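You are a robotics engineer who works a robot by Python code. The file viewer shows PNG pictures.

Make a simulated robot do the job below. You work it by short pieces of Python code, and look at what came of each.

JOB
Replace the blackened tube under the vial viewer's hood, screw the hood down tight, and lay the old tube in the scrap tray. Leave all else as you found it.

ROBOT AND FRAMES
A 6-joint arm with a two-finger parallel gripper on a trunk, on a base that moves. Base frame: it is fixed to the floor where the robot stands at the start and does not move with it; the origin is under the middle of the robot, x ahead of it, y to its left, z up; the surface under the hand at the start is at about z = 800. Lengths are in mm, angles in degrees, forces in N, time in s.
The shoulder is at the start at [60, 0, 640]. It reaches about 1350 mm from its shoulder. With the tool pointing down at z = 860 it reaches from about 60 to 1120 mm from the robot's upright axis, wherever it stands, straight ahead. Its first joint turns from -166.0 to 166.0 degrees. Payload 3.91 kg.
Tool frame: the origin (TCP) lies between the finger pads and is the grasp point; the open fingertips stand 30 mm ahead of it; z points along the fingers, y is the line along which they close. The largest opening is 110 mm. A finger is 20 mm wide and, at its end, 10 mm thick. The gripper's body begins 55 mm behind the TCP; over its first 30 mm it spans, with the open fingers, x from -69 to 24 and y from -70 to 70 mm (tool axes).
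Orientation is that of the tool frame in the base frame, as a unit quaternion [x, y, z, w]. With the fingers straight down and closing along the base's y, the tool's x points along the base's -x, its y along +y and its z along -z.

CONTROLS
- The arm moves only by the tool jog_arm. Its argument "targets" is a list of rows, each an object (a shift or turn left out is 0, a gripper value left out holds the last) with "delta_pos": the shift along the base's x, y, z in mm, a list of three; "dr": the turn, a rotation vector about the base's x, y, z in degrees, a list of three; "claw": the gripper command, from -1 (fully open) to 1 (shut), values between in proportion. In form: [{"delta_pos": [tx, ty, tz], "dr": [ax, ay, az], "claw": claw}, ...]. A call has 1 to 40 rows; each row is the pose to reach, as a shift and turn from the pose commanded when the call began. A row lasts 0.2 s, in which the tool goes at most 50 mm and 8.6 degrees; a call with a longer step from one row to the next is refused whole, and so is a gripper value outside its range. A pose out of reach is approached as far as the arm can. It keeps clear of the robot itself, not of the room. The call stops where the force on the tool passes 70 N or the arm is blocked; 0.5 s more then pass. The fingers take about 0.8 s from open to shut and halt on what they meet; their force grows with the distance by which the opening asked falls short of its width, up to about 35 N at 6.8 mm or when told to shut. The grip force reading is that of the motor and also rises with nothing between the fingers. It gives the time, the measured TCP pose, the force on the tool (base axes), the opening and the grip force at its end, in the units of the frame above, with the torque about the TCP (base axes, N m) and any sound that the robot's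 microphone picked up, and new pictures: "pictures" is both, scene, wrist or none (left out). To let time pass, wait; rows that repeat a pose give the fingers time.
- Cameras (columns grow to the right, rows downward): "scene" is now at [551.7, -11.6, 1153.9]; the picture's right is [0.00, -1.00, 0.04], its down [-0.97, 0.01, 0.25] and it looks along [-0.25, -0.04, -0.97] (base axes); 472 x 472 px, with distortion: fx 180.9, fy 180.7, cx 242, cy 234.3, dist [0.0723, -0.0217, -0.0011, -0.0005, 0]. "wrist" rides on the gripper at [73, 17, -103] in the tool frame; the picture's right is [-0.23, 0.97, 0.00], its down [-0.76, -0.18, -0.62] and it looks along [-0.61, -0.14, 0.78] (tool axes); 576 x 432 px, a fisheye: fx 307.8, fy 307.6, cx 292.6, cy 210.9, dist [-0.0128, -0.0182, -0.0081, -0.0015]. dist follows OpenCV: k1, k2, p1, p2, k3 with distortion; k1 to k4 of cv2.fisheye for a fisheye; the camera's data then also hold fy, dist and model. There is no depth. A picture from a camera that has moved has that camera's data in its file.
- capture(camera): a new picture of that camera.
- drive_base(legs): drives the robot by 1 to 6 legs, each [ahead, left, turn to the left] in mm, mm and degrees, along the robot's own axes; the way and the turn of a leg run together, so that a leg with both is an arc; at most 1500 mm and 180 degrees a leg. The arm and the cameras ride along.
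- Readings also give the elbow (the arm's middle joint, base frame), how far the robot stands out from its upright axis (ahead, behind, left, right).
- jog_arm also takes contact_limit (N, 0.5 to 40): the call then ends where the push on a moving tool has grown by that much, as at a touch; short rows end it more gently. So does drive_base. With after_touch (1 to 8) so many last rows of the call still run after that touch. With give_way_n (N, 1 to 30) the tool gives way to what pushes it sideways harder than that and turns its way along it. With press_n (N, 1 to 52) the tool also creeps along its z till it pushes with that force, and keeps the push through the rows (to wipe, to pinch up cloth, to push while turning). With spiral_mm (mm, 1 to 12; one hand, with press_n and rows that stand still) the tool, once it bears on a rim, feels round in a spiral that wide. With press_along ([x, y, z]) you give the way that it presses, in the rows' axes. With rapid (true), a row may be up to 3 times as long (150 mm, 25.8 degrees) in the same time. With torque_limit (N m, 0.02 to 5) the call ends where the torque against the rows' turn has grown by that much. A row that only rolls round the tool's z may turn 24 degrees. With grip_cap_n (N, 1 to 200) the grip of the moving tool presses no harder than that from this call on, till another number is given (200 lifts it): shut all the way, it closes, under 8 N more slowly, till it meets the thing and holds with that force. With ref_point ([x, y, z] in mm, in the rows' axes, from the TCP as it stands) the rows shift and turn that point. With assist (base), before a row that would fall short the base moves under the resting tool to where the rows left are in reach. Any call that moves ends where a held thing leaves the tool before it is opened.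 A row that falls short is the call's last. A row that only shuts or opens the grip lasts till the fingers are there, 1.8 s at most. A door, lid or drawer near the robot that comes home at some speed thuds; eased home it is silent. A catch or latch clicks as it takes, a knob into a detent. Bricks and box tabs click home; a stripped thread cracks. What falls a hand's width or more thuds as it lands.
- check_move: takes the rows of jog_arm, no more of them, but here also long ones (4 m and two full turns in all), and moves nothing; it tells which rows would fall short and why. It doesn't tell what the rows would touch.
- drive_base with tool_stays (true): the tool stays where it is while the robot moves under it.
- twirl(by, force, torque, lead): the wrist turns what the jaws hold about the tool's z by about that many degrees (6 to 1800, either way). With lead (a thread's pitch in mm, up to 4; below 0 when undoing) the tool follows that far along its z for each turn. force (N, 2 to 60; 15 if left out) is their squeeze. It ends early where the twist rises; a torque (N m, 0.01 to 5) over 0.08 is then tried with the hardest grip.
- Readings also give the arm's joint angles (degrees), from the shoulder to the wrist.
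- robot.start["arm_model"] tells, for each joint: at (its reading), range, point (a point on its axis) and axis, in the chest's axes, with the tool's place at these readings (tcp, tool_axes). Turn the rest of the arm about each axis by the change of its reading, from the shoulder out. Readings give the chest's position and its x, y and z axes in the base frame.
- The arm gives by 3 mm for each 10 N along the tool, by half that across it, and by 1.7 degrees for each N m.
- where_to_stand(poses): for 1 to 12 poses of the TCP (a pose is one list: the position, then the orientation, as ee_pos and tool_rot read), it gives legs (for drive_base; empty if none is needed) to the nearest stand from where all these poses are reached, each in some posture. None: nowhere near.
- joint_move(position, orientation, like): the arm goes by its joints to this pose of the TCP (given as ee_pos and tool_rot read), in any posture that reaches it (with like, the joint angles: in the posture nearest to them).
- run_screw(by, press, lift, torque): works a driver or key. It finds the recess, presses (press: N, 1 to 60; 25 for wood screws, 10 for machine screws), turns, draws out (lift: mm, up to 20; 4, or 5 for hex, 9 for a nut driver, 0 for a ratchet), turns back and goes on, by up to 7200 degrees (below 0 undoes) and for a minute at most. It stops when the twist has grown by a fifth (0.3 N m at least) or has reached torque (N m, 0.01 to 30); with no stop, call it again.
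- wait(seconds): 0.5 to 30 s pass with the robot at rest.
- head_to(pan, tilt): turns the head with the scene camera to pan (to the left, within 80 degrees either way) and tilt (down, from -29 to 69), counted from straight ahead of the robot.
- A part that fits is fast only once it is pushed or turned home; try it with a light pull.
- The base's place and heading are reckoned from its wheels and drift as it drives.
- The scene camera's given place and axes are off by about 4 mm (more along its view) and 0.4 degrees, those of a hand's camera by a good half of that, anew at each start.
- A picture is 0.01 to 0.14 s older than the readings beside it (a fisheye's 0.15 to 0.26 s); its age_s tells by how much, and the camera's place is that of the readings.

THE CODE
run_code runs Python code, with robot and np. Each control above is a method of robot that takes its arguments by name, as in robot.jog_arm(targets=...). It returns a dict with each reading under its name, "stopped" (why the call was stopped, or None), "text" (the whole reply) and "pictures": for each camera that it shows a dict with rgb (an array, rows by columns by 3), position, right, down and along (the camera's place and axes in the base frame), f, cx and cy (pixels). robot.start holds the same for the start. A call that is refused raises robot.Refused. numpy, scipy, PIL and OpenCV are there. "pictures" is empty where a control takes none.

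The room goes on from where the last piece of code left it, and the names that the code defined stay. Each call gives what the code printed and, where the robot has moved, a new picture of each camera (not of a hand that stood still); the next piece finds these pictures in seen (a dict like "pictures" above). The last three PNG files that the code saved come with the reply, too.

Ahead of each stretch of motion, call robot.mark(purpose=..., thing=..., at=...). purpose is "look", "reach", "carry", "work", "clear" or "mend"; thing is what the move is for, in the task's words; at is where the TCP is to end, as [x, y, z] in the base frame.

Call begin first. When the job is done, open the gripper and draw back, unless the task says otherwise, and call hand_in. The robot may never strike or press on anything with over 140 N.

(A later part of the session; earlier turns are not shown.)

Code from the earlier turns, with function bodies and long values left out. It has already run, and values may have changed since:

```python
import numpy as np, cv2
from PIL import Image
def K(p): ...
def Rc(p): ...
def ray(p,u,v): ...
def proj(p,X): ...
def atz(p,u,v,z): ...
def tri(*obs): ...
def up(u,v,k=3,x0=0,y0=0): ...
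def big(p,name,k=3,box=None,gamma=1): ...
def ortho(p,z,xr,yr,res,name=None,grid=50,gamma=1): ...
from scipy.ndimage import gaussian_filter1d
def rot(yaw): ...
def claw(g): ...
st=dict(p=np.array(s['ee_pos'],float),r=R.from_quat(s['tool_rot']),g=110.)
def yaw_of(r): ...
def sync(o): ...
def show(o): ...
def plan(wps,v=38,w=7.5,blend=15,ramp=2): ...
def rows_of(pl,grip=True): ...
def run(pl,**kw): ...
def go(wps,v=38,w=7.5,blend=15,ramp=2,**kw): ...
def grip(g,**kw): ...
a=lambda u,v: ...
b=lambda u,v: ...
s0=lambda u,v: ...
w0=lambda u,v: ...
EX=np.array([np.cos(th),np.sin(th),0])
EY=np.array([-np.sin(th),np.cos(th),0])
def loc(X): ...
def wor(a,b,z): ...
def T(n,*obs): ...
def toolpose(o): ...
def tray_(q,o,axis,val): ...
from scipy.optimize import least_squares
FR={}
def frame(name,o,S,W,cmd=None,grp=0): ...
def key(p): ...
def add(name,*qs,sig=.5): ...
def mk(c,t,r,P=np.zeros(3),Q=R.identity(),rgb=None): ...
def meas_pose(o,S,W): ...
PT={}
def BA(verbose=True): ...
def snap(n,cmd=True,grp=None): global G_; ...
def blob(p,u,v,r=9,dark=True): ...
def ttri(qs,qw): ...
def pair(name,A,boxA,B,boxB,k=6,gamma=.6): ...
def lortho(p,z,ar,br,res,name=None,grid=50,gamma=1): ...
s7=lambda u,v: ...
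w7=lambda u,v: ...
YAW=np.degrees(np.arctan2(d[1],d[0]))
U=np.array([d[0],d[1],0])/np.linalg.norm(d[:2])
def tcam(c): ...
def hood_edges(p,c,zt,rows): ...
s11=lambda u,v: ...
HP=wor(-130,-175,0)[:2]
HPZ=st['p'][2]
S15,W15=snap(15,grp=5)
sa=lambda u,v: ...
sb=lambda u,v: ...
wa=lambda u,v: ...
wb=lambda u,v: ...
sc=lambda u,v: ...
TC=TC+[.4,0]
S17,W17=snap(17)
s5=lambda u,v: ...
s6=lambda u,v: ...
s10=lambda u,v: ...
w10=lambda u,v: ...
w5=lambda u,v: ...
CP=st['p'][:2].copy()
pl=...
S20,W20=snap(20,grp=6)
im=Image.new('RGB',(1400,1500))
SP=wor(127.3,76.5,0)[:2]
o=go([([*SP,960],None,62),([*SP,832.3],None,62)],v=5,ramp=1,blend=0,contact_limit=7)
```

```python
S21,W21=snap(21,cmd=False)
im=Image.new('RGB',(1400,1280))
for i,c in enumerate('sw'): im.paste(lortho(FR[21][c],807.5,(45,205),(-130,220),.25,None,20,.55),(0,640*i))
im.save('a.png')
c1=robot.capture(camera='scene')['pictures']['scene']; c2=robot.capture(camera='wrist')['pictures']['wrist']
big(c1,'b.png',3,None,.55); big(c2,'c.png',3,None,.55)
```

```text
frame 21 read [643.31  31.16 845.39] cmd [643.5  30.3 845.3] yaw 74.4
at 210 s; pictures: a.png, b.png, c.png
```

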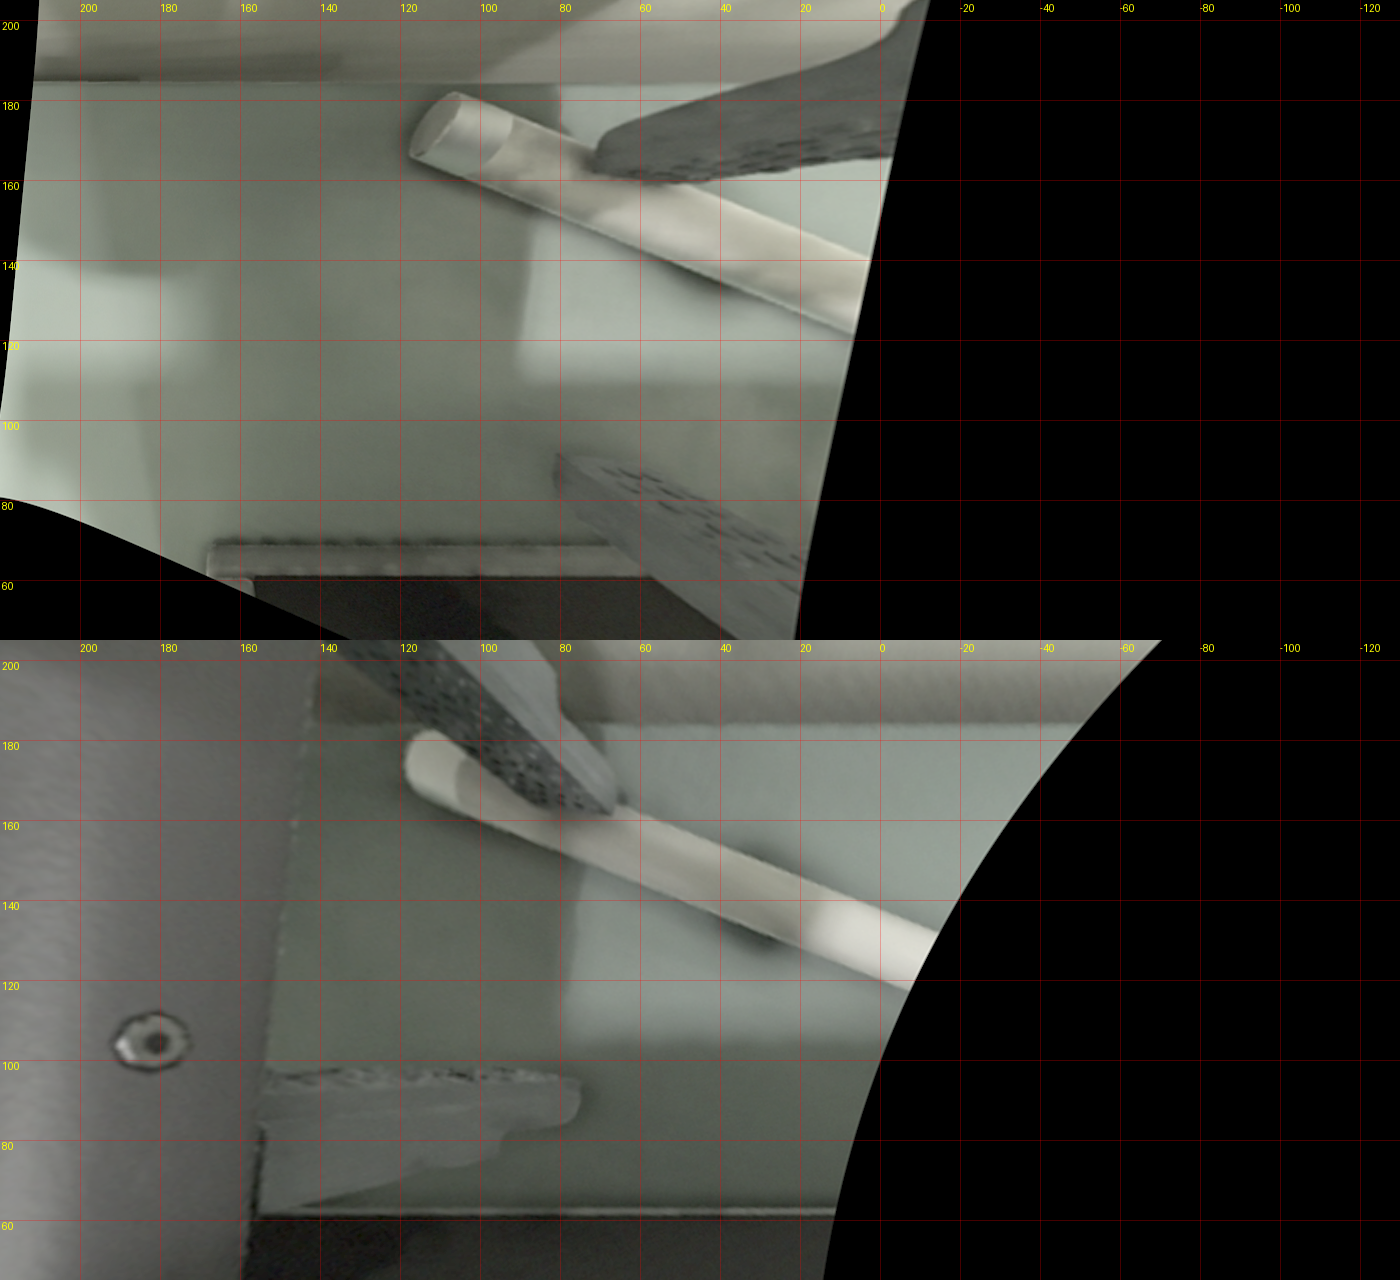

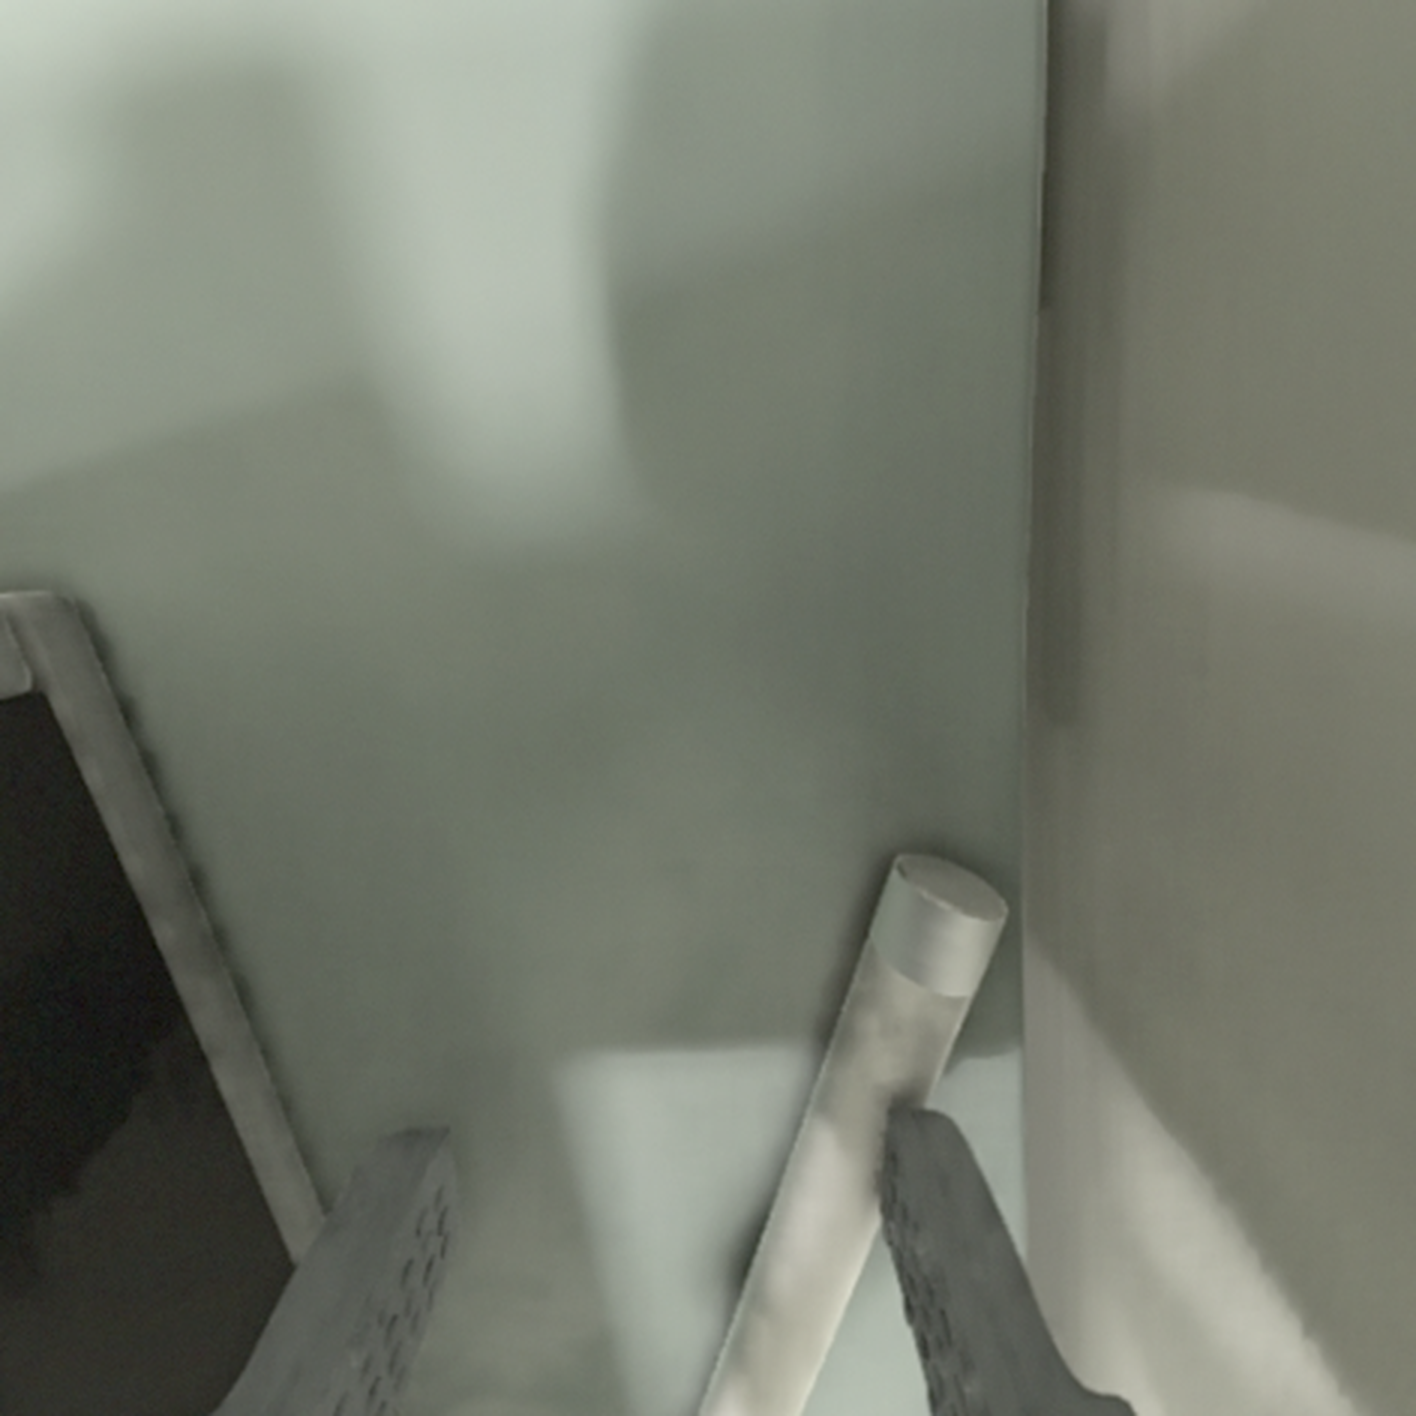

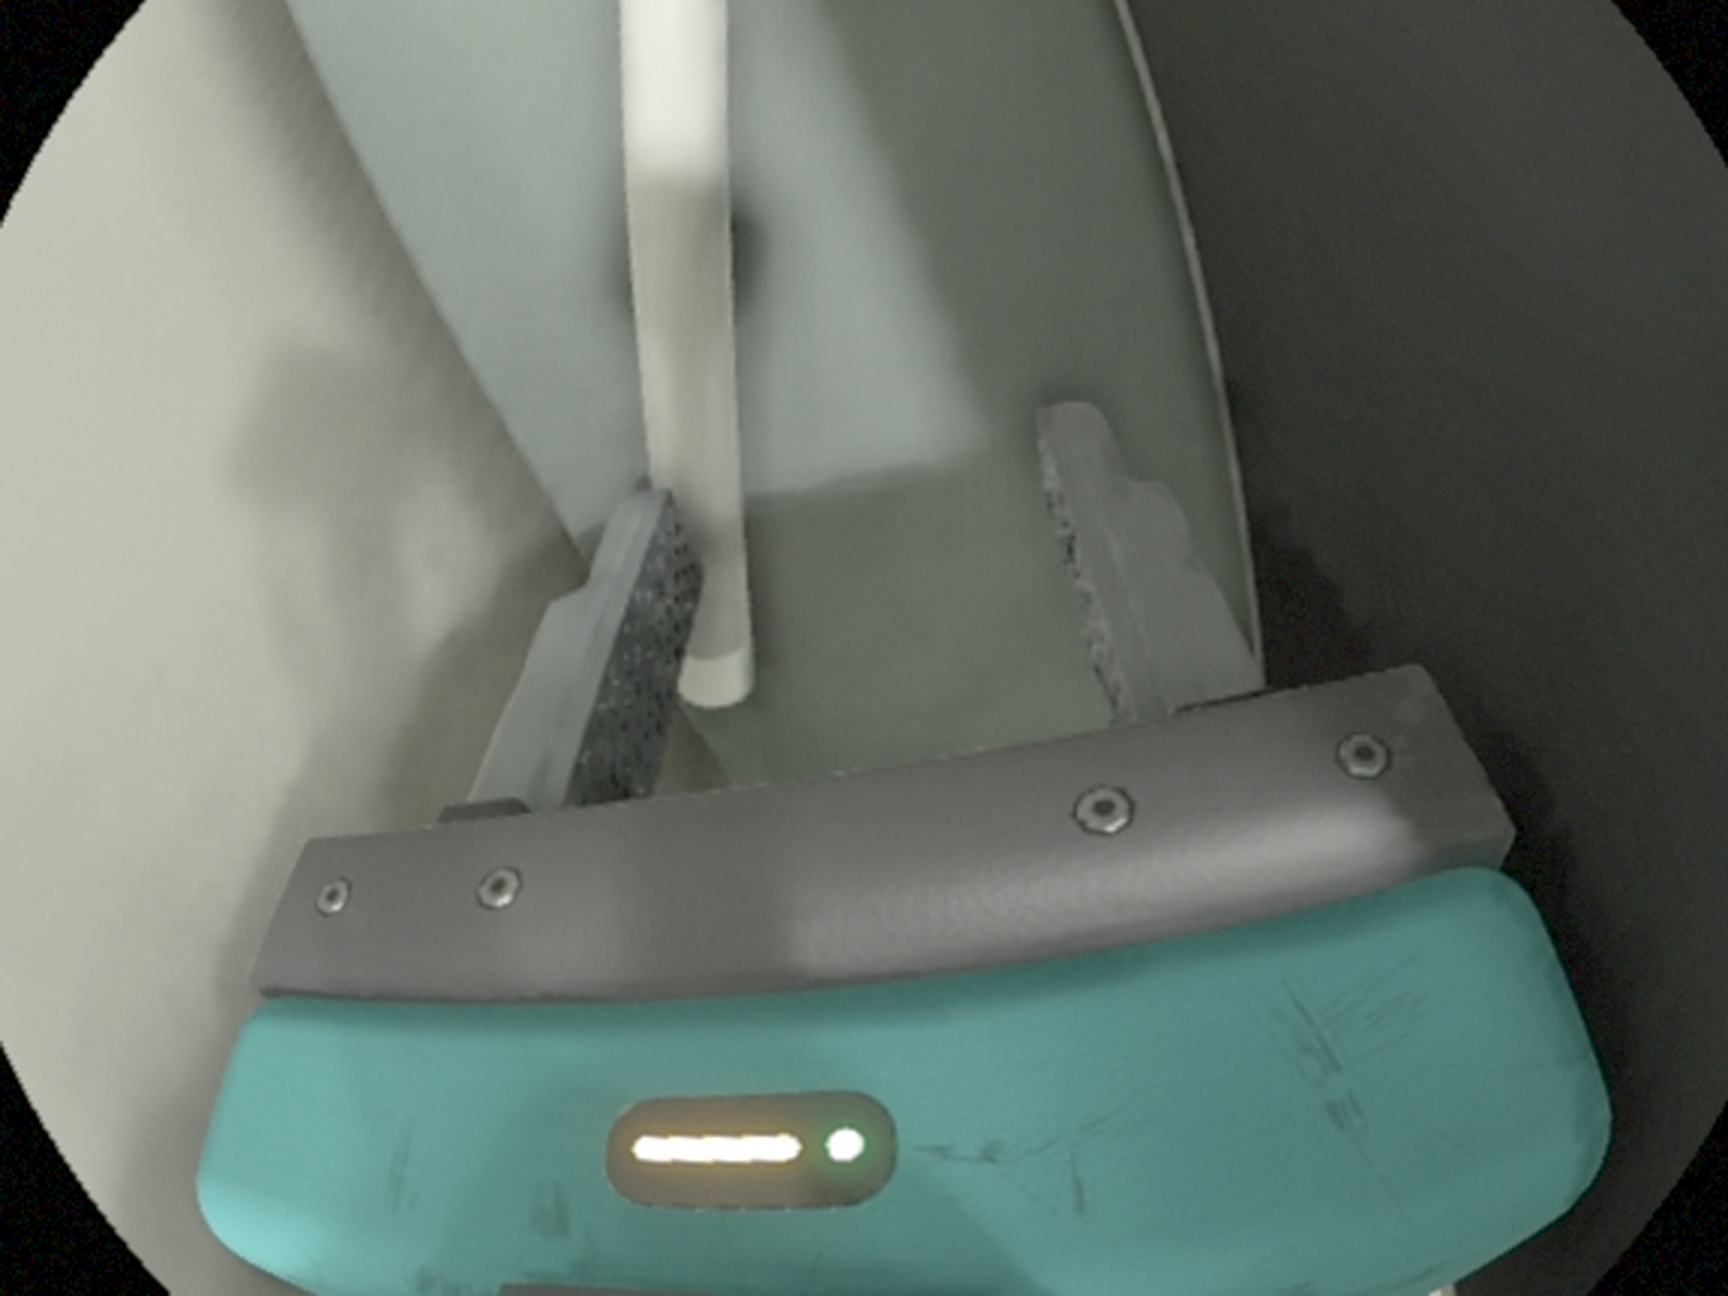

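```python
st['p']=np.array([*SP,845.2]); st['r']=rot(74.4); st['g']=62
SP0=SP.copy(); SP=wor(131.5,11,0)[:2]
robot.mark(purpose='mend',thing="new tube, which has shifted",at=[*SP,832])
o=go([([*SP0,862],None,None),([*SP,862],rot(69.5),46),([*SP,853],None,None)],v=20,blend=5,ramp=2); print(o['stands out'])
```

```text
{'stopped': None, 'time': 212.2, 'ee_pos': [637.6, -34.6, 852.9], 'wrist_force': [-0.4, 0.3, 0.0], 'wrist_torque': [0.0, 0.0, -0.02], 'finger_gap': 45.2, 'grasp_force': 0.0, 'joint angles': [3.3, 0.8, 0.0, 112.2, -0.3, 66.8, -72.9]} yaw 69.6 z [-0.0, -0.003, -1.0]
   > joints allow a turn about the tool's z of: [240.0, -100.0]
[712.0, 305.0, 305.0, 305.0]
at 212 s; pictures: scene, wrist
```

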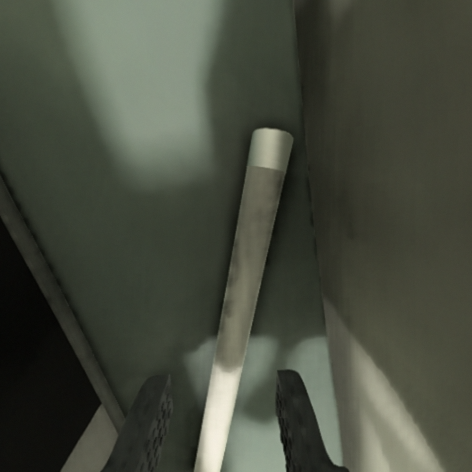

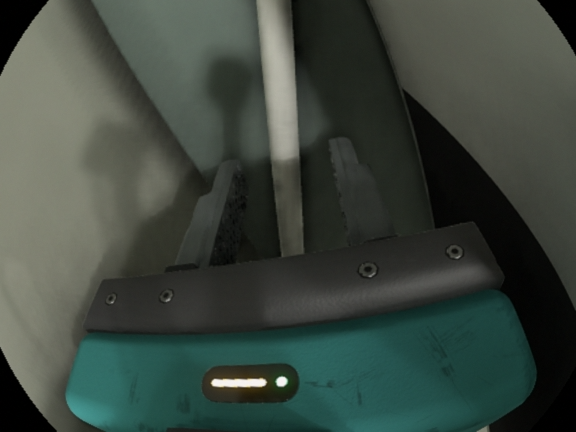

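```python
S22,W22=snap(22,grp=7)
zt=FR[22]['pose'][0][2]-807.5
e=atz(tcam('S'),273.5,128,zt-8); cb=atz(tcam('S'),268,167.5,zt-8); m=atz(tcam('W'),274.5,2,zt); print('end',e,np.hypot(*e[:2]),'cap',cb,np.hypot(*cb[:2]),'other side',m)
o=go([([*SP,832],None,None)],v=4,ramp=1,contact_limit=6)
```

```text
frame 22 read [637.87 -34.64 852.65] cmd [637.27 -34.59 853.  ] yaw 69.7
end [-106.98  -19.02   37.15] 108.6628120747594 cap [-94.24 -17.63  37.15] 95.87896440047868 other side [79.66 13.39 45.15]
{'stopped': None, 'time': 214.0, 'ee_pos': [637.9, -35.6, 833.3], 'wrist_force': [0.3, 0.1, 0.1], 'wrist_torque': [-0.02, -0.02, -0.01], 'finger_gap': 45.2, 'grasp_force': 0.0, 'joint angles': [3.3, 1.4, 0.0, 113.8, -0.3, 64.7, -72.8]} yaw 69.6 z [-0.0, -0.003, -1.0]
   > joints allow a turn about the tool's z of: [240.0, -100.0]
at 214 s; pictures: scene, wrist
```

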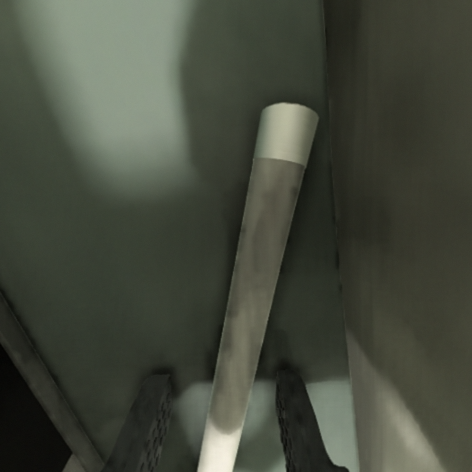

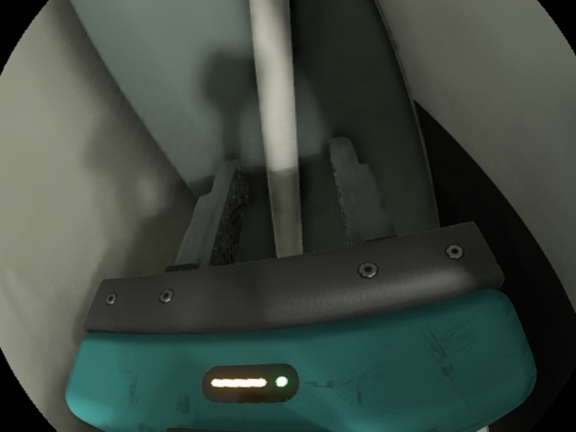

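```python
S23,W23=snap(23)
robot.mark(purpose='reach',thing="new tube",at=[*SP,832])
o=run([(st['p'],st['r'],g) for g in (36,28,22,17,10,0,0,0)],grip_cap_n=25)
```

```text
frame 23 read [637.59 -34.55 832.58] cmd [637.27 -34.59 832.  ] yaw 69.7
{'stopped': None, 'time': 215.9, 'ee_pos': [637.0, -33.8, 832.5], 'wrist_force': [0.0, -0.3, -0.4], 'wrist_torque': [-0.01, -0.01, -0.01], 'finger_gap': 15.1, 'grasp_force': 20.5, 'joint angles': [3.3, 1.5, 0.0, 113.8, -0.3, 64.8, -72.8]} yaw 69.6 z [-0.005, -0.003, -1.0]
   > mean force: [0.02, -0.05, 0.11]
   > joints allow a turn about the tool's z of: [240.0, -100.0]
at 216 s; pictures: scene, wrist
```

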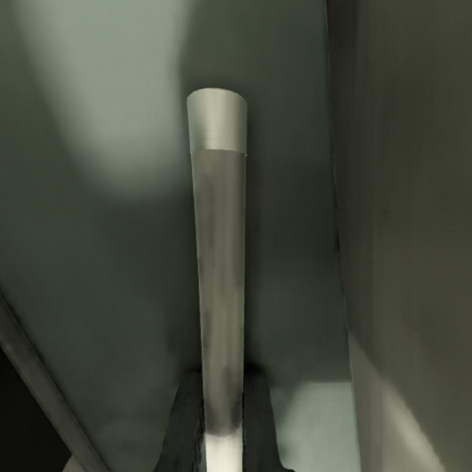

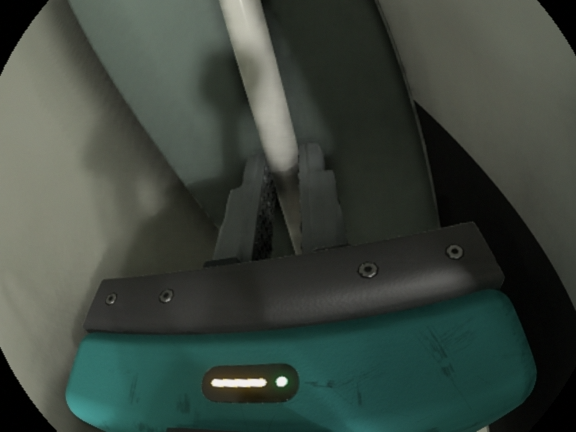

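```python
S24,W24=snap(24)
robot.mark(purpose='carry',thing="new tube, to the clips",at=[*TC,1035])
o=go([([*SP,850],None,None),(wor(130,11,950),rot(78),None),(wor(130,11,1092),rot(YAW),None),([*TC,1092],None,None),([*TC,1060],None,None)],v=26,blend=12,ramp=3)
```

```text
frame 24 read [637.24 -33.64 831.94] cmd [637.27 -34.59 832.  ] yaw 69.6
{'stopped': None, 'time': 220.5, 'ee_pos': [507.1, -25.9, 1061.4], 'wrist_force': [-0.3, -0.5, 0.8], 'wrist_torque': [0.03, -0.01, -0.02], 'finger_gap': 15.0, 'grasp_force': 21.0, 'joint angles': [3.2, -14.4, 0.0, 104.8, -0.2, 89.4, -84.7]} yaw 81.5 z [0.001, -0.004, -1.0]
   > joints allow a turn about the tool's z of: [250.0, -80.0]
at 220 s; pictures: scene, wrist
```

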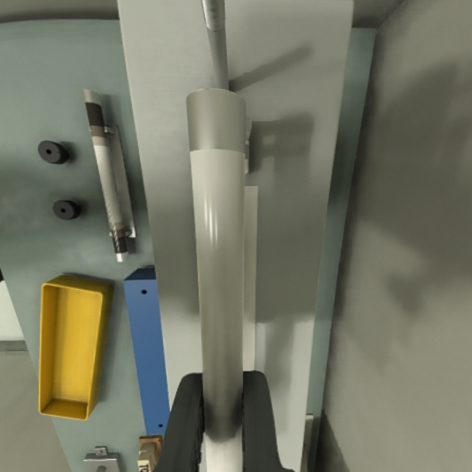

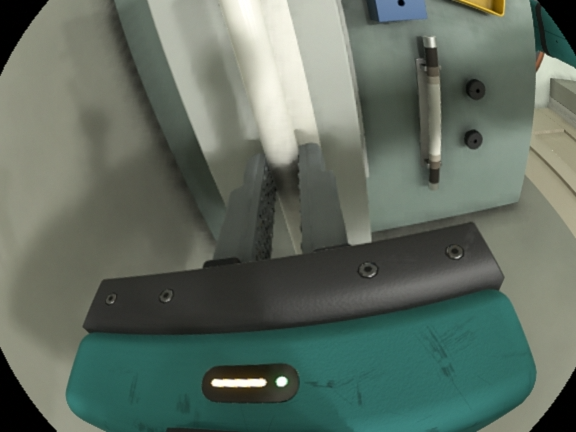

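```python
from scipy.ndimage import map_coordinates, gaussian_filter
def edge_near(img,uv,n,rng=3):
    t=np.arange(-rng-1,rng+1.01,.25); tn=np.array([-n[1],n[0]]); pr=0
    for k in(-1.5,0,1.5):
        P=uv[None]+t[:,None]*n[None]+k*tn; pr=pr+np.stack([map_coordinates(img[...,c],[P[:,1],P[:,0]],order=1,mode='nearest') for c in range(3)],1)/3
    g=np.linalg.norm(np.gradient(gaussian_filter1d(pr,2,axis=0),axis=0),axis=1); i=4+np.argmax(g[4:-4]); w=g[i-3:i+4]-g[i-3:i+4].min()+1e-9
    return uv+n*(t[i-3:i+4]*w).sum()/w.sum(),g[i]*4
def fit_tube(n,p0,xs=np.arange(-90,-18,3),xw=np.arange(18,76,3)):
    p=np.array(p0,float)
    for it,rng in enumerate((4,2.5,2)):
        E=[]
        for c,X in(('S',xs),('W',xw)):
            cam=tcam(c); img=FR[n][c]['rgb'].astype(float)
            for x in X:
                C=np.array([x,p[0]+p[2]*x,p[1]+p[3]*x]); v=(cam['position']-C)[1:]; D=np.linalg.norm(v); a0=np.arctan2(v[1],v[0])
                for sg in(1,-1):
                    an=a0+sg*np.arccos(p[4]/D); Q=C+p[4]*np.array([0,np.cos(an),np.sin(an)]); uv=proj(cam,[Q,Q+[1,p[2],p[3]]]); tt=uv[1]-uv[0]; tt/=np.linalg.norm(tt)
                    e,g=edge_near(img,uv[0],np.array([-tt[1],tt[0]]),rng)
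                    if g>4: E.append(ray(cam,*e))
        Oo=np.array([e[0] for e in E]);Dd=np.array([e[1] for e in E])
        def res(p):
            N=np.cross(Dd,[1,p[2],p[3]]); N/=np.linalg.norm(N,axis=1)[:,None]
            return np.r_[(np.abs(((np.array([0,p[0],p[1]])-Oo)*N).sum(1))-p[4])/.15,(p[4]-p0[4])/.02]
        sol=least_squares(res,p,loss='cauchy'); p=sol.x
    print(n,'y0 %.2f z0 %.2f yaw %.2f pitch %.2f r %.2f'%(p[0],p[1],np.degrees(p[2]),np.degrees(p[3]),p[4]),len(E),'med',np.median(np.abs(res(p)))*.15)
    cam=tcam('S'); img=FR[n]['S']['rgb'].astype(float)
    for x in(-108.3,-95.5):
        z=p[1]+p[3]*x-7.9; uv=proj(cam,[[x,p[0]+p[2]*x,z]])[0]; e,g=edge_near(img,uv,np.array([0,1.]),6); print('   ring',e,atz(cam,*e,z),round(g))
    return p
for r_ in (7.6,7.8):
    pO=fit_tube(17,[0,16.3,0,0,r_]); pN0=fit_tube(24,[0,24.5,0.005,0,r_]); pN=fit_tube(snap(25) and 25,[0,24.5,0.005,0,r_])
S25,W25=FR[25]['S'],FR[25]['W']
pair('a.png',S17,(160,40,280,210),S25,(160,40,280,210),k=7,gamma=.9)
```

```text
17 y0 0.41 z0 14.94 yaw 0.20 pitch -0.40 r 7.75 88 med 0.11299994334441976
   ring [204.42  73.03] [-107.52    0.09    7.8 ] 14
   ring [208.26 148.62] [-94.82   0.12   7.71] 91
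24 y0 0.29 z0 23.75 yaw 0.58 pitch 0.16 r 7.89 88 med 0.03237268264590387
   ring [213.74  87.72] [-108.7    -0.82   15.54] 86
   ring [215.85 148.87] [-96.28  -0.71  15.58] 50
frame 25 read [ 507.04  -25.45 1061.09] cmd [ 506.88  -26.02 1060.  ] yaw 81.5
25 y0 0.11 z0 21.49 yaw 0.44 pitch 0.68 r 7.37 88 med 0.12689497684459194
   ring [211.61  87.36] [-107.33   -0.67   12.3 ] 16
   ring [214.27 148.57] [-95.75  -0.64  12.45] 29
17 y0 0.36 z0 15.47 yaw 0.13 pitch -0.23 r 7.80 88 med 0.11096815850321384
   ring [204.19  73.1 ] [-107.61    0.16    8.  ] 14
   ring [208.13 148.62] [-94.86   0.18   7.95] 91
24 y0 0.29 z0 23.65 yaw 0.59 pitch 0.15 r 7.88 88 med 0.03474567835665354
   ring [213.78  87.71] [-108.67   -0.84   15.47] 86
   ring [215.87 148.86] [-96.27  -0.72  15.5 ] 50
frame 25 read [ 507.04  -25.45 1061.09] cmd [ 506.88  -26.02 1060.  ] yaw 81.5
25 y0 0.11 z0 21.14 yaw 0.54 pitch 1.31 r 7.24 88 med 0.12556752370959412
   ring [211.56  82.31] [-107.5    -0.87   10.77] 4
   ring [214.29 148.56] [-95.48  -0.79  11.06] 29
at 220 s; pictures: a.png
```

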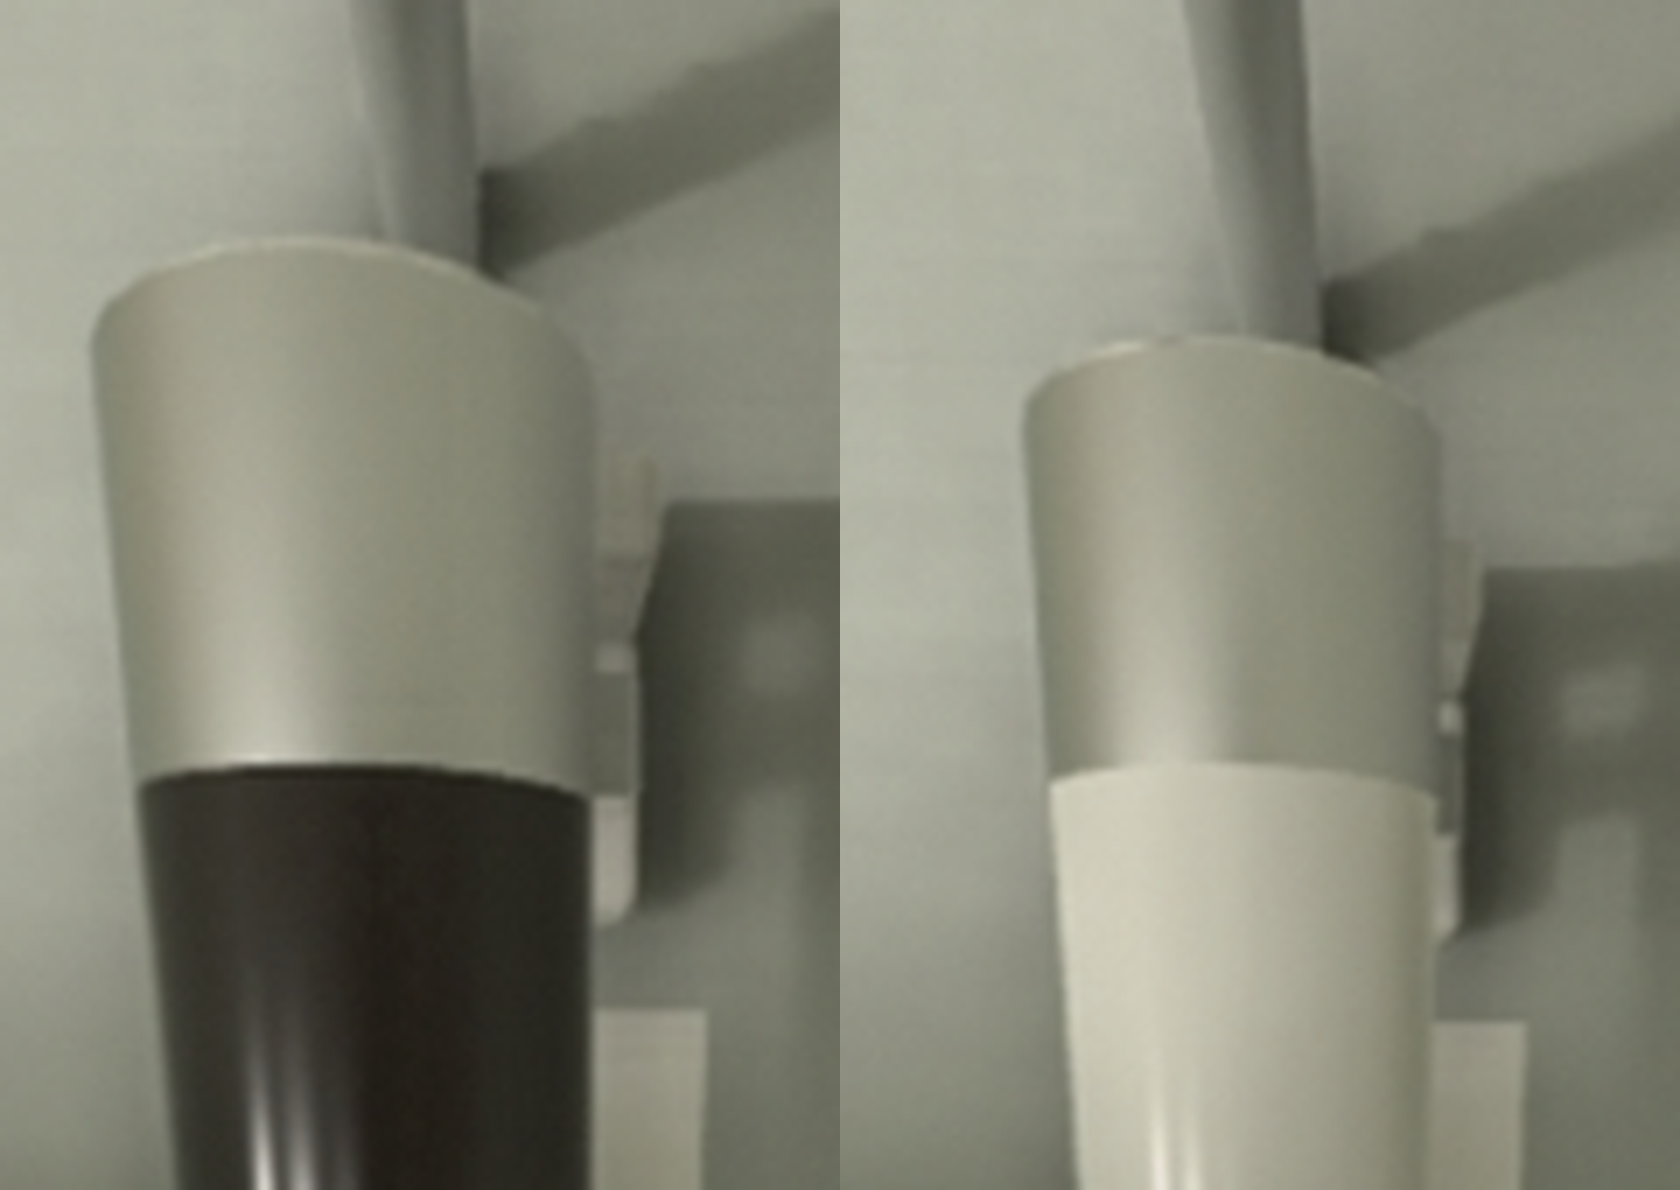

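```python
for n,uv in((15,sa(698,960)[1:]),(16,up(1066,1320,8,135,20)),(17,up(706,1012,7,160,40)),(25,up(1526-840,1022,7,160,40))):
    P,Q=FR[n]['pose']; X=atz(tcam('S'),*uv,P[2]-989.3); print(n,X,'tcp by window',loc(PT['wLF']-Q.apply(X)),'read',loc(P),'cmd',loc(FR[n]['cmd']))
print('stop',[atz(tcam('S'),*up(*q,8,135,20),z) for q in((140,458),(1010,490)) for z in (8.5,10)])
print(tri((FR[16]['s'],*up(1015,268,8,135,20)),(FR[15]['s'],*sa(627,400)[1:])))
TN=(np.array([*TC,0])-1.3*U)[:2]
o=go([([*TN,1052],rot(YAW+.45),None)],v=5,ramp=1)
```

```text
15 [-88.6  -17.93  88.65] tcp by window [   1.4    0.  1076.1] read [   1.1    0.  1078. ] cmd [   0.9   -0.1 1078. ]
16 [-88.2  -17.66  36.33] tcp by window [   1.9    0.3 1023.8] read [   1.3    0.2 1025.6] cmd [   0.9   -0.1 1026. ]
17 [-88.91 -18.31  61.99] tcp by window [   1.5   -0.3 1049.5] read [   1.3   -0.  1051.3] cmd [   1.3   -0.  1052. ]
25 [-88.35 -18.03  71.79] tcp by window [   1.3    0.2 1059.2] read [   1.4    0.6 1061.1] cmd [   1.3   -0.  1060. ]
stop [array([-106.96,   10.02,    8.5 ]), array([-107.67,   10.57,   10.  ]), array([-106.86,  -10.65,    8.5 ]), array([-107.57,  -10.84,   10.  ])]
(array([ 535.1,   85.5, 1011. ]), [0.1, 0.1])
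{'stopped': None, 'time': 221.4, 'ee_pos': [506.6, -28.6, 1052.3], 'wrist_force': [0.1, 0.0, 0.3], 'wrist_torque': [-0.02, 0.0, 0.02], 'finger_gap': 15.0, 'grasp_force': 20.7, 'joint angles': [3.5, -14.4, 0.0, 105.7, -0.2, 88.6, -85.4]} yaw 82.0 z [-0.0, -0.003, -1.0]
   > joints allow a turn about the tool's z of: [250.0, -80.0]
at 221 s; pictures: scene, wrist
```

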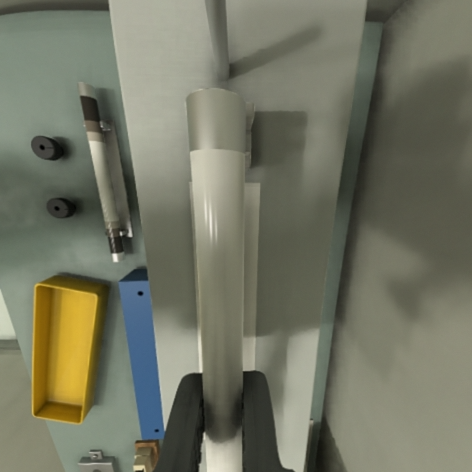

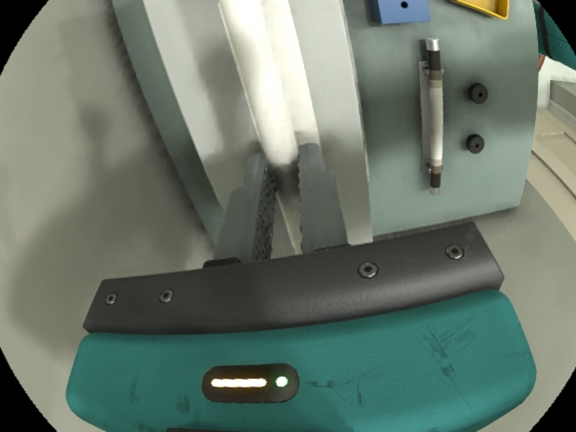

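```python
S26,W26=snap(26)
img=S26['rgb'].astype(float)
ev,_=edge_near(img,np.array([254,182.]),np.array([0,1.])); eu,_=edge_near(img,np.array([260,188.]),np.array([1.,0]))
P,Q=FR[26]['pose']; X=atz(tcam('S'),eu[0],ev[1],P[2]-989.3); l=loc(PT['wLF']-Q.apply(X)); print(eu,ev,X,l,loc(P))
db=np.clip(-1.0-l[1],-1,1); da=np.clip(1.8-l[0],-.8,.8); print('corr',da,db)
TN=TN+(da*EX+db*EY)[:2]*.8
robot.mark(purpose='work',thing="press the new tube into its clips",at=[*TN,1034])
o=go([([*TN,1048],None,None),([*TN,1031],None,None)],v=2,ramp=1,blend=0,contact_limit=6)
```

```text
frame 26 read [ 506.69  -27.92 1052.14] cmd [ 506.69  -27.31 1052.  ] yaw 82.0
[259.63 188.  ] [254.   182.52] [-89.72 -17.99  62.84] [   2.3   -1.3 1050.3] [   1.4   -1.9 1052.1]
corr -0.4999999999999998 0.30000000000000004
{'stopped': "stopped in row 12: the force on the tool changed by as much as was asked; the commanded pose now lies on the row's line, as far along as the tool got", 'time': 224.5, 'ee_pos': [506.5, -27.4, 1034.3], 'wrist_force': [-0.3, -0.1, 0.0], 'wrist_torque': [0.03, 0.01, 0.0], 'finger_gap': 15.0, 'grasp_force': 20.4, 'joint angles': [3.4, -14.5, 0.0, 107.7, -0.2, 86.7, -85.4]} yaw 82.0 z [-0.0, -0.003, -1.0]
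   > joints allow a turn about the tool's z of: [250.0, -80.0]
   > heard: snap
   > stopped in row 12: the force on the tool changed by as much as was asked; the commanded pose now lies on the row's line, as far along as the tool got
at 225 s; pictures: scene, wrist
```

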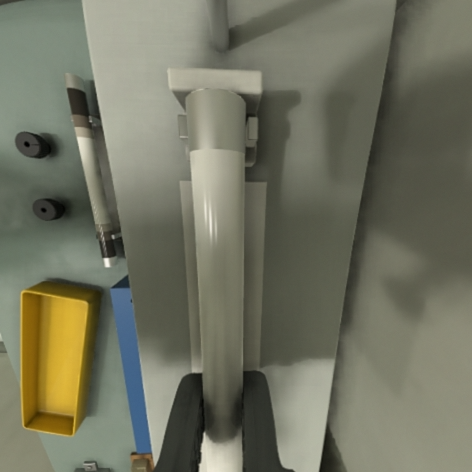

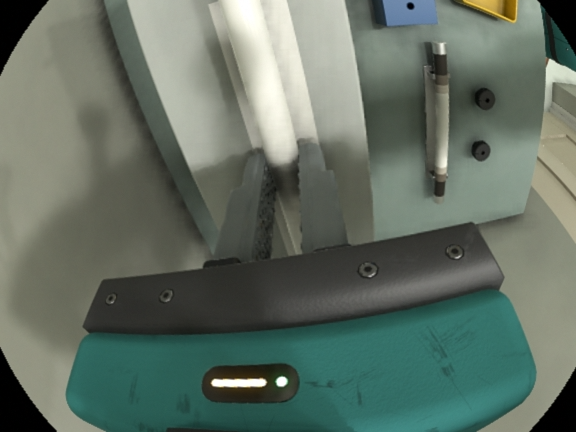

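```python
S27,W27=snap(27,cmd=False); z0=FR[27]['pose'][0][2]; st['p']=np.array([*TN,z0]); st['r']=rot(YAW+.45)
hold=lambda z,n:[(np.array([*TN,z]),st['r'],st['g'])]*n
o=run(hold(z0-1,1)+hold(z0-2,1)+hold(z0-3,3))
o=run(hold(z0-1.5,1)+hold(z0,1)+hold(z0+.9,4))
```

```text
frame 27 read [ 506.68  -27.43 1034.54] cmd [ 506.5  -27.4 1034.3] yaw 82.0
{'stopped': None, 'time': 225.6, 'ee_pos': [506.5, -27.4, 1034.3], 'wrist_force': [0.0, -0.5, 8.0], 'wrist_torque': [0.01, 0.04, -0.02], 'finger_gap': 15.0, 'grasp_force': 20.6, 'joint angles': [3.4, -14.4, 0.0, 107.7, -0.2, 86.7, -85.4]} yaw 82.0 z [-0.0, -0.003, -1.0]
   > mean force: [0.58, -1.22, 7.74]
   > joints allow a turn about the tool's z of: [250.0, -80.0]
{'stopped': None, 'time': 226.9, 'ee_pos': [506.5, -27.4, 1034.3], 'wrist_force': [-0.6, -0.3, -2.4], 'wrist_torque': [0.0, -0.02, 0.0], 'finger_gap': 15.0, 'grasp_force': 20.4, 'joint angles': [3.4, -14.5, 0.0, 107.7, -0.2, 86.7, -85.4]} yaw 82.0 z [-0.0, -0.003, -1.0]
   > mean force: [-0.79, -0.44, -2.24]
   > joints allow a turn about the tool's z of: [250.0, -80.0]
at 227 s; pictures: scene, wrist
```

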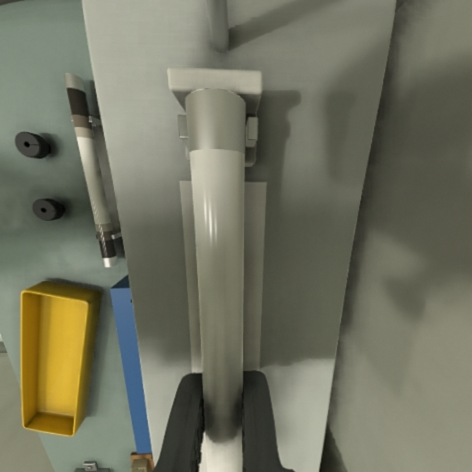

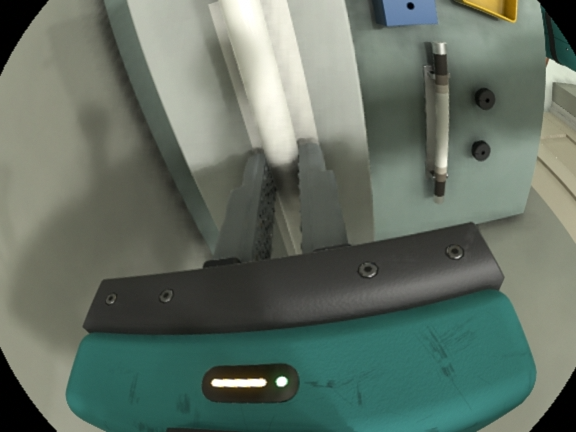

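```python
robot.mark(purpose='clear',thing="new tube",at=[*TC,1078])
o=run([(np.array([*TN,z0]),st['r'],st['g'])]+[(np.array([*TN,z0]),st['r'],40)]*4,grip_cap_n=200)
if o['finger_gap']>25: o=go([([*TC,1078],rot(YAW),44)],v=20)
```

```text
{'stopped': None, 'time': 228.2, 'ee_pos': [506.5, -27.3, 1034.3], 'wrist_force': [-0.2, -0.2, 0.2], 'wrist_torque': [-0.02, 0.0, 0.01], 'finger_gap': 39.9, 'grasp_force': 0.1, 'joint angles': [3.4, -14.4, 0.0, 107.6, -0.2, 86.7, -85.4]} yaw 82.0 z [-0.0, -0.003, -1.0]
   > mean force: [-0.09, 0.03, -0.01]
   > joints allow a turn about the tool's z of: [250.0, -80.0]
{'stopped': None, 'time': 229.7, 'ee_pos': [507.5, -26.8, 1078.5], 'wrist_force': [0.3, 0.1, -0.1], 'wrist_torque': [0.0, 0.01, 0.02], 'finger_gap': 44.0, 'grasp_force': 0.1, 'joint angles': [3.2, -14.1, 0.0, 102.8, -0.2, 91.2, -84.7]} yaw 81.6 z [-0.0, -0.006, -1.0]
   > joints allow a turn about the tool's z of: [250.0, -80.0]
at 230 s; pictures: scene, wrist
```

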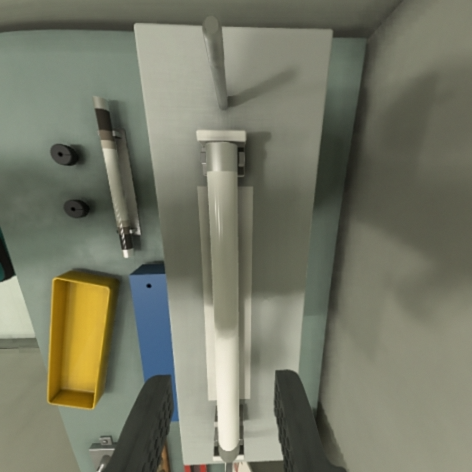

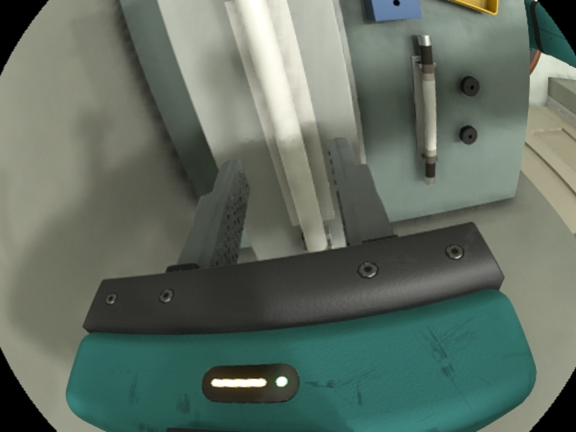

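```python
S28,W28=snap(28,grp=8)
pair('a.png',S15,(190,400,270,472),S28,(190,400,270,472),k=10,gamma=.8)
pair('b.png',S15,(185,110,265,200),S28,(185,110,265,200),k=10,gamma=.8)
```

```text
frame 28 read [ 507.42  -26.32 1078.01] cmd [ 506.88  -26.02 1078.  ] yaw 81.5
at 230 s; pictures: a.png, b.png
```

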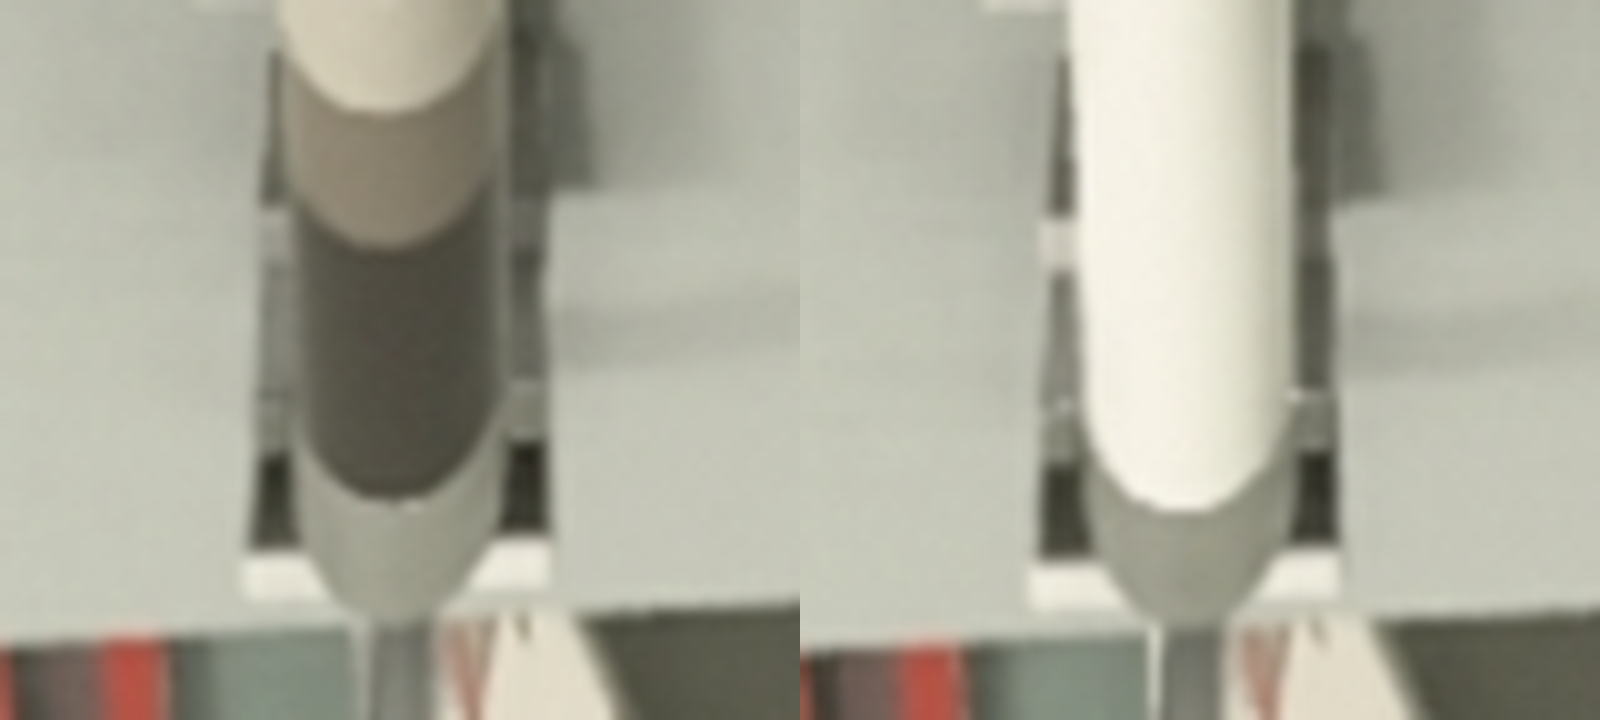

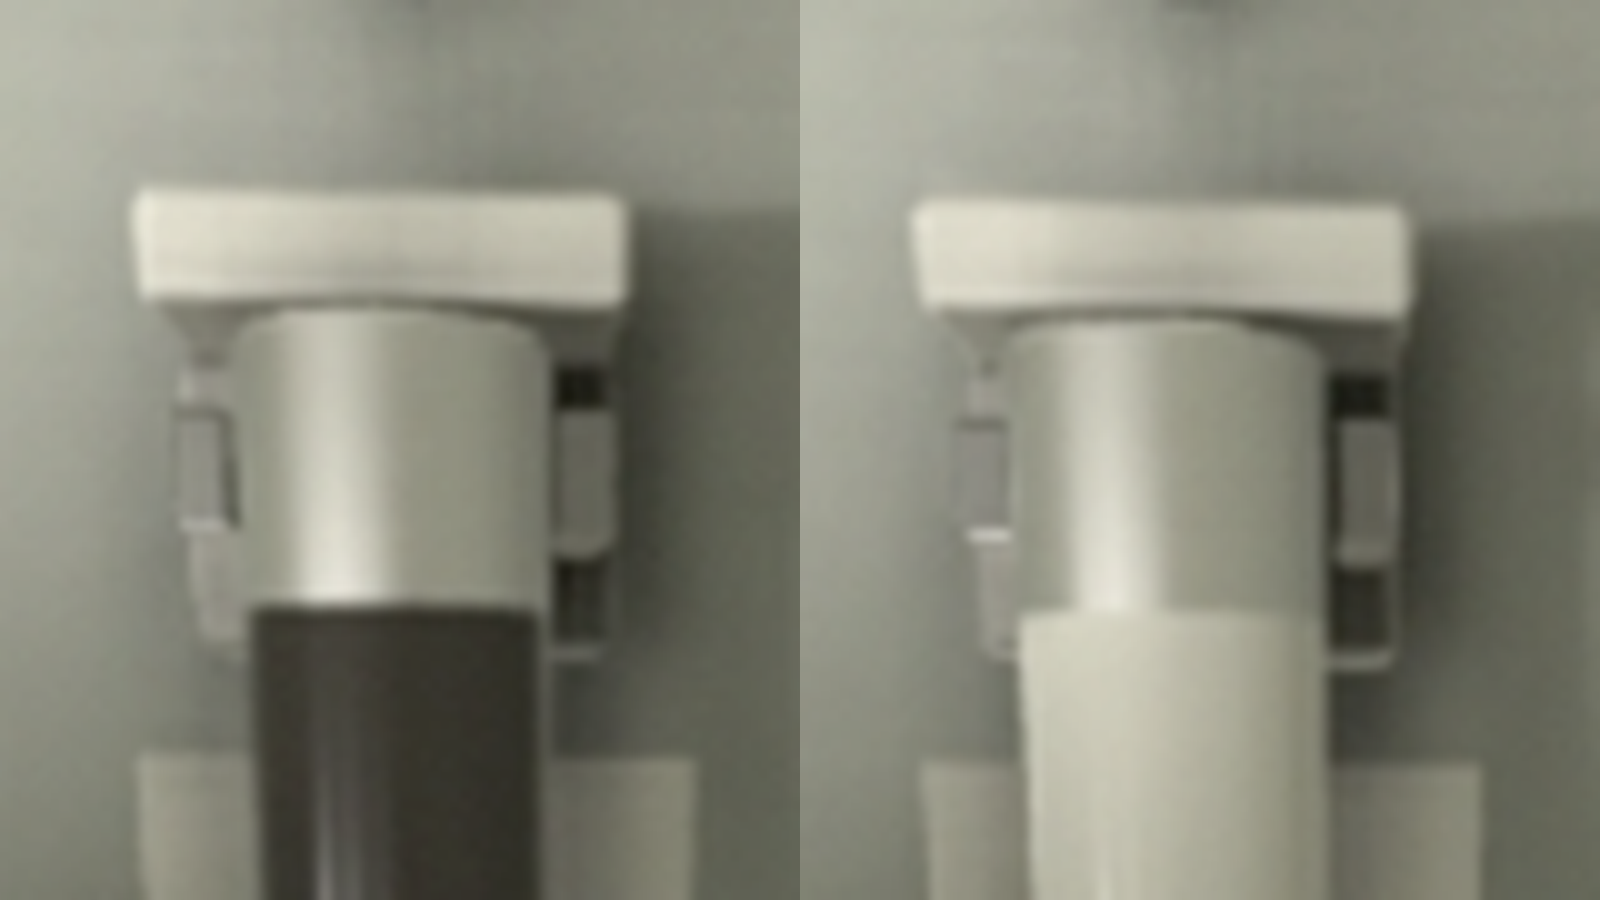

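```python
robot.mark(purpose='reach',thing="hood",at=[*HP,HPZ])
pl=plan([(wor(-20,-8,1088),None,50),(wor(-130,-90,1080),None,70),([*HP,960],None,72),([*HP,882],None,72)],blend=12,ramp=3)
o=run(pl)
```

```text
{'stopped': None, 'time': 232.9, 'ee_pos': [350.8, -179.8, 883.0], 'wrist_force': [0.4, -0.5, -0.5], 'wrist_torque': [-0.02, -0.03, -0.01], 'finger_gap': 72.6, 'grasp_force': 0.1, 'joint angles': [31.7, -23.7, 0.0, 130.4, -0.1, 73.2, -113.2]} yaw 81.6 z [-0.0, -0.003, -1.0]
   > joints allow a turn about the tool's z of: [280.0, -60.0]
at 233 s; pictures: scene, wrist
```

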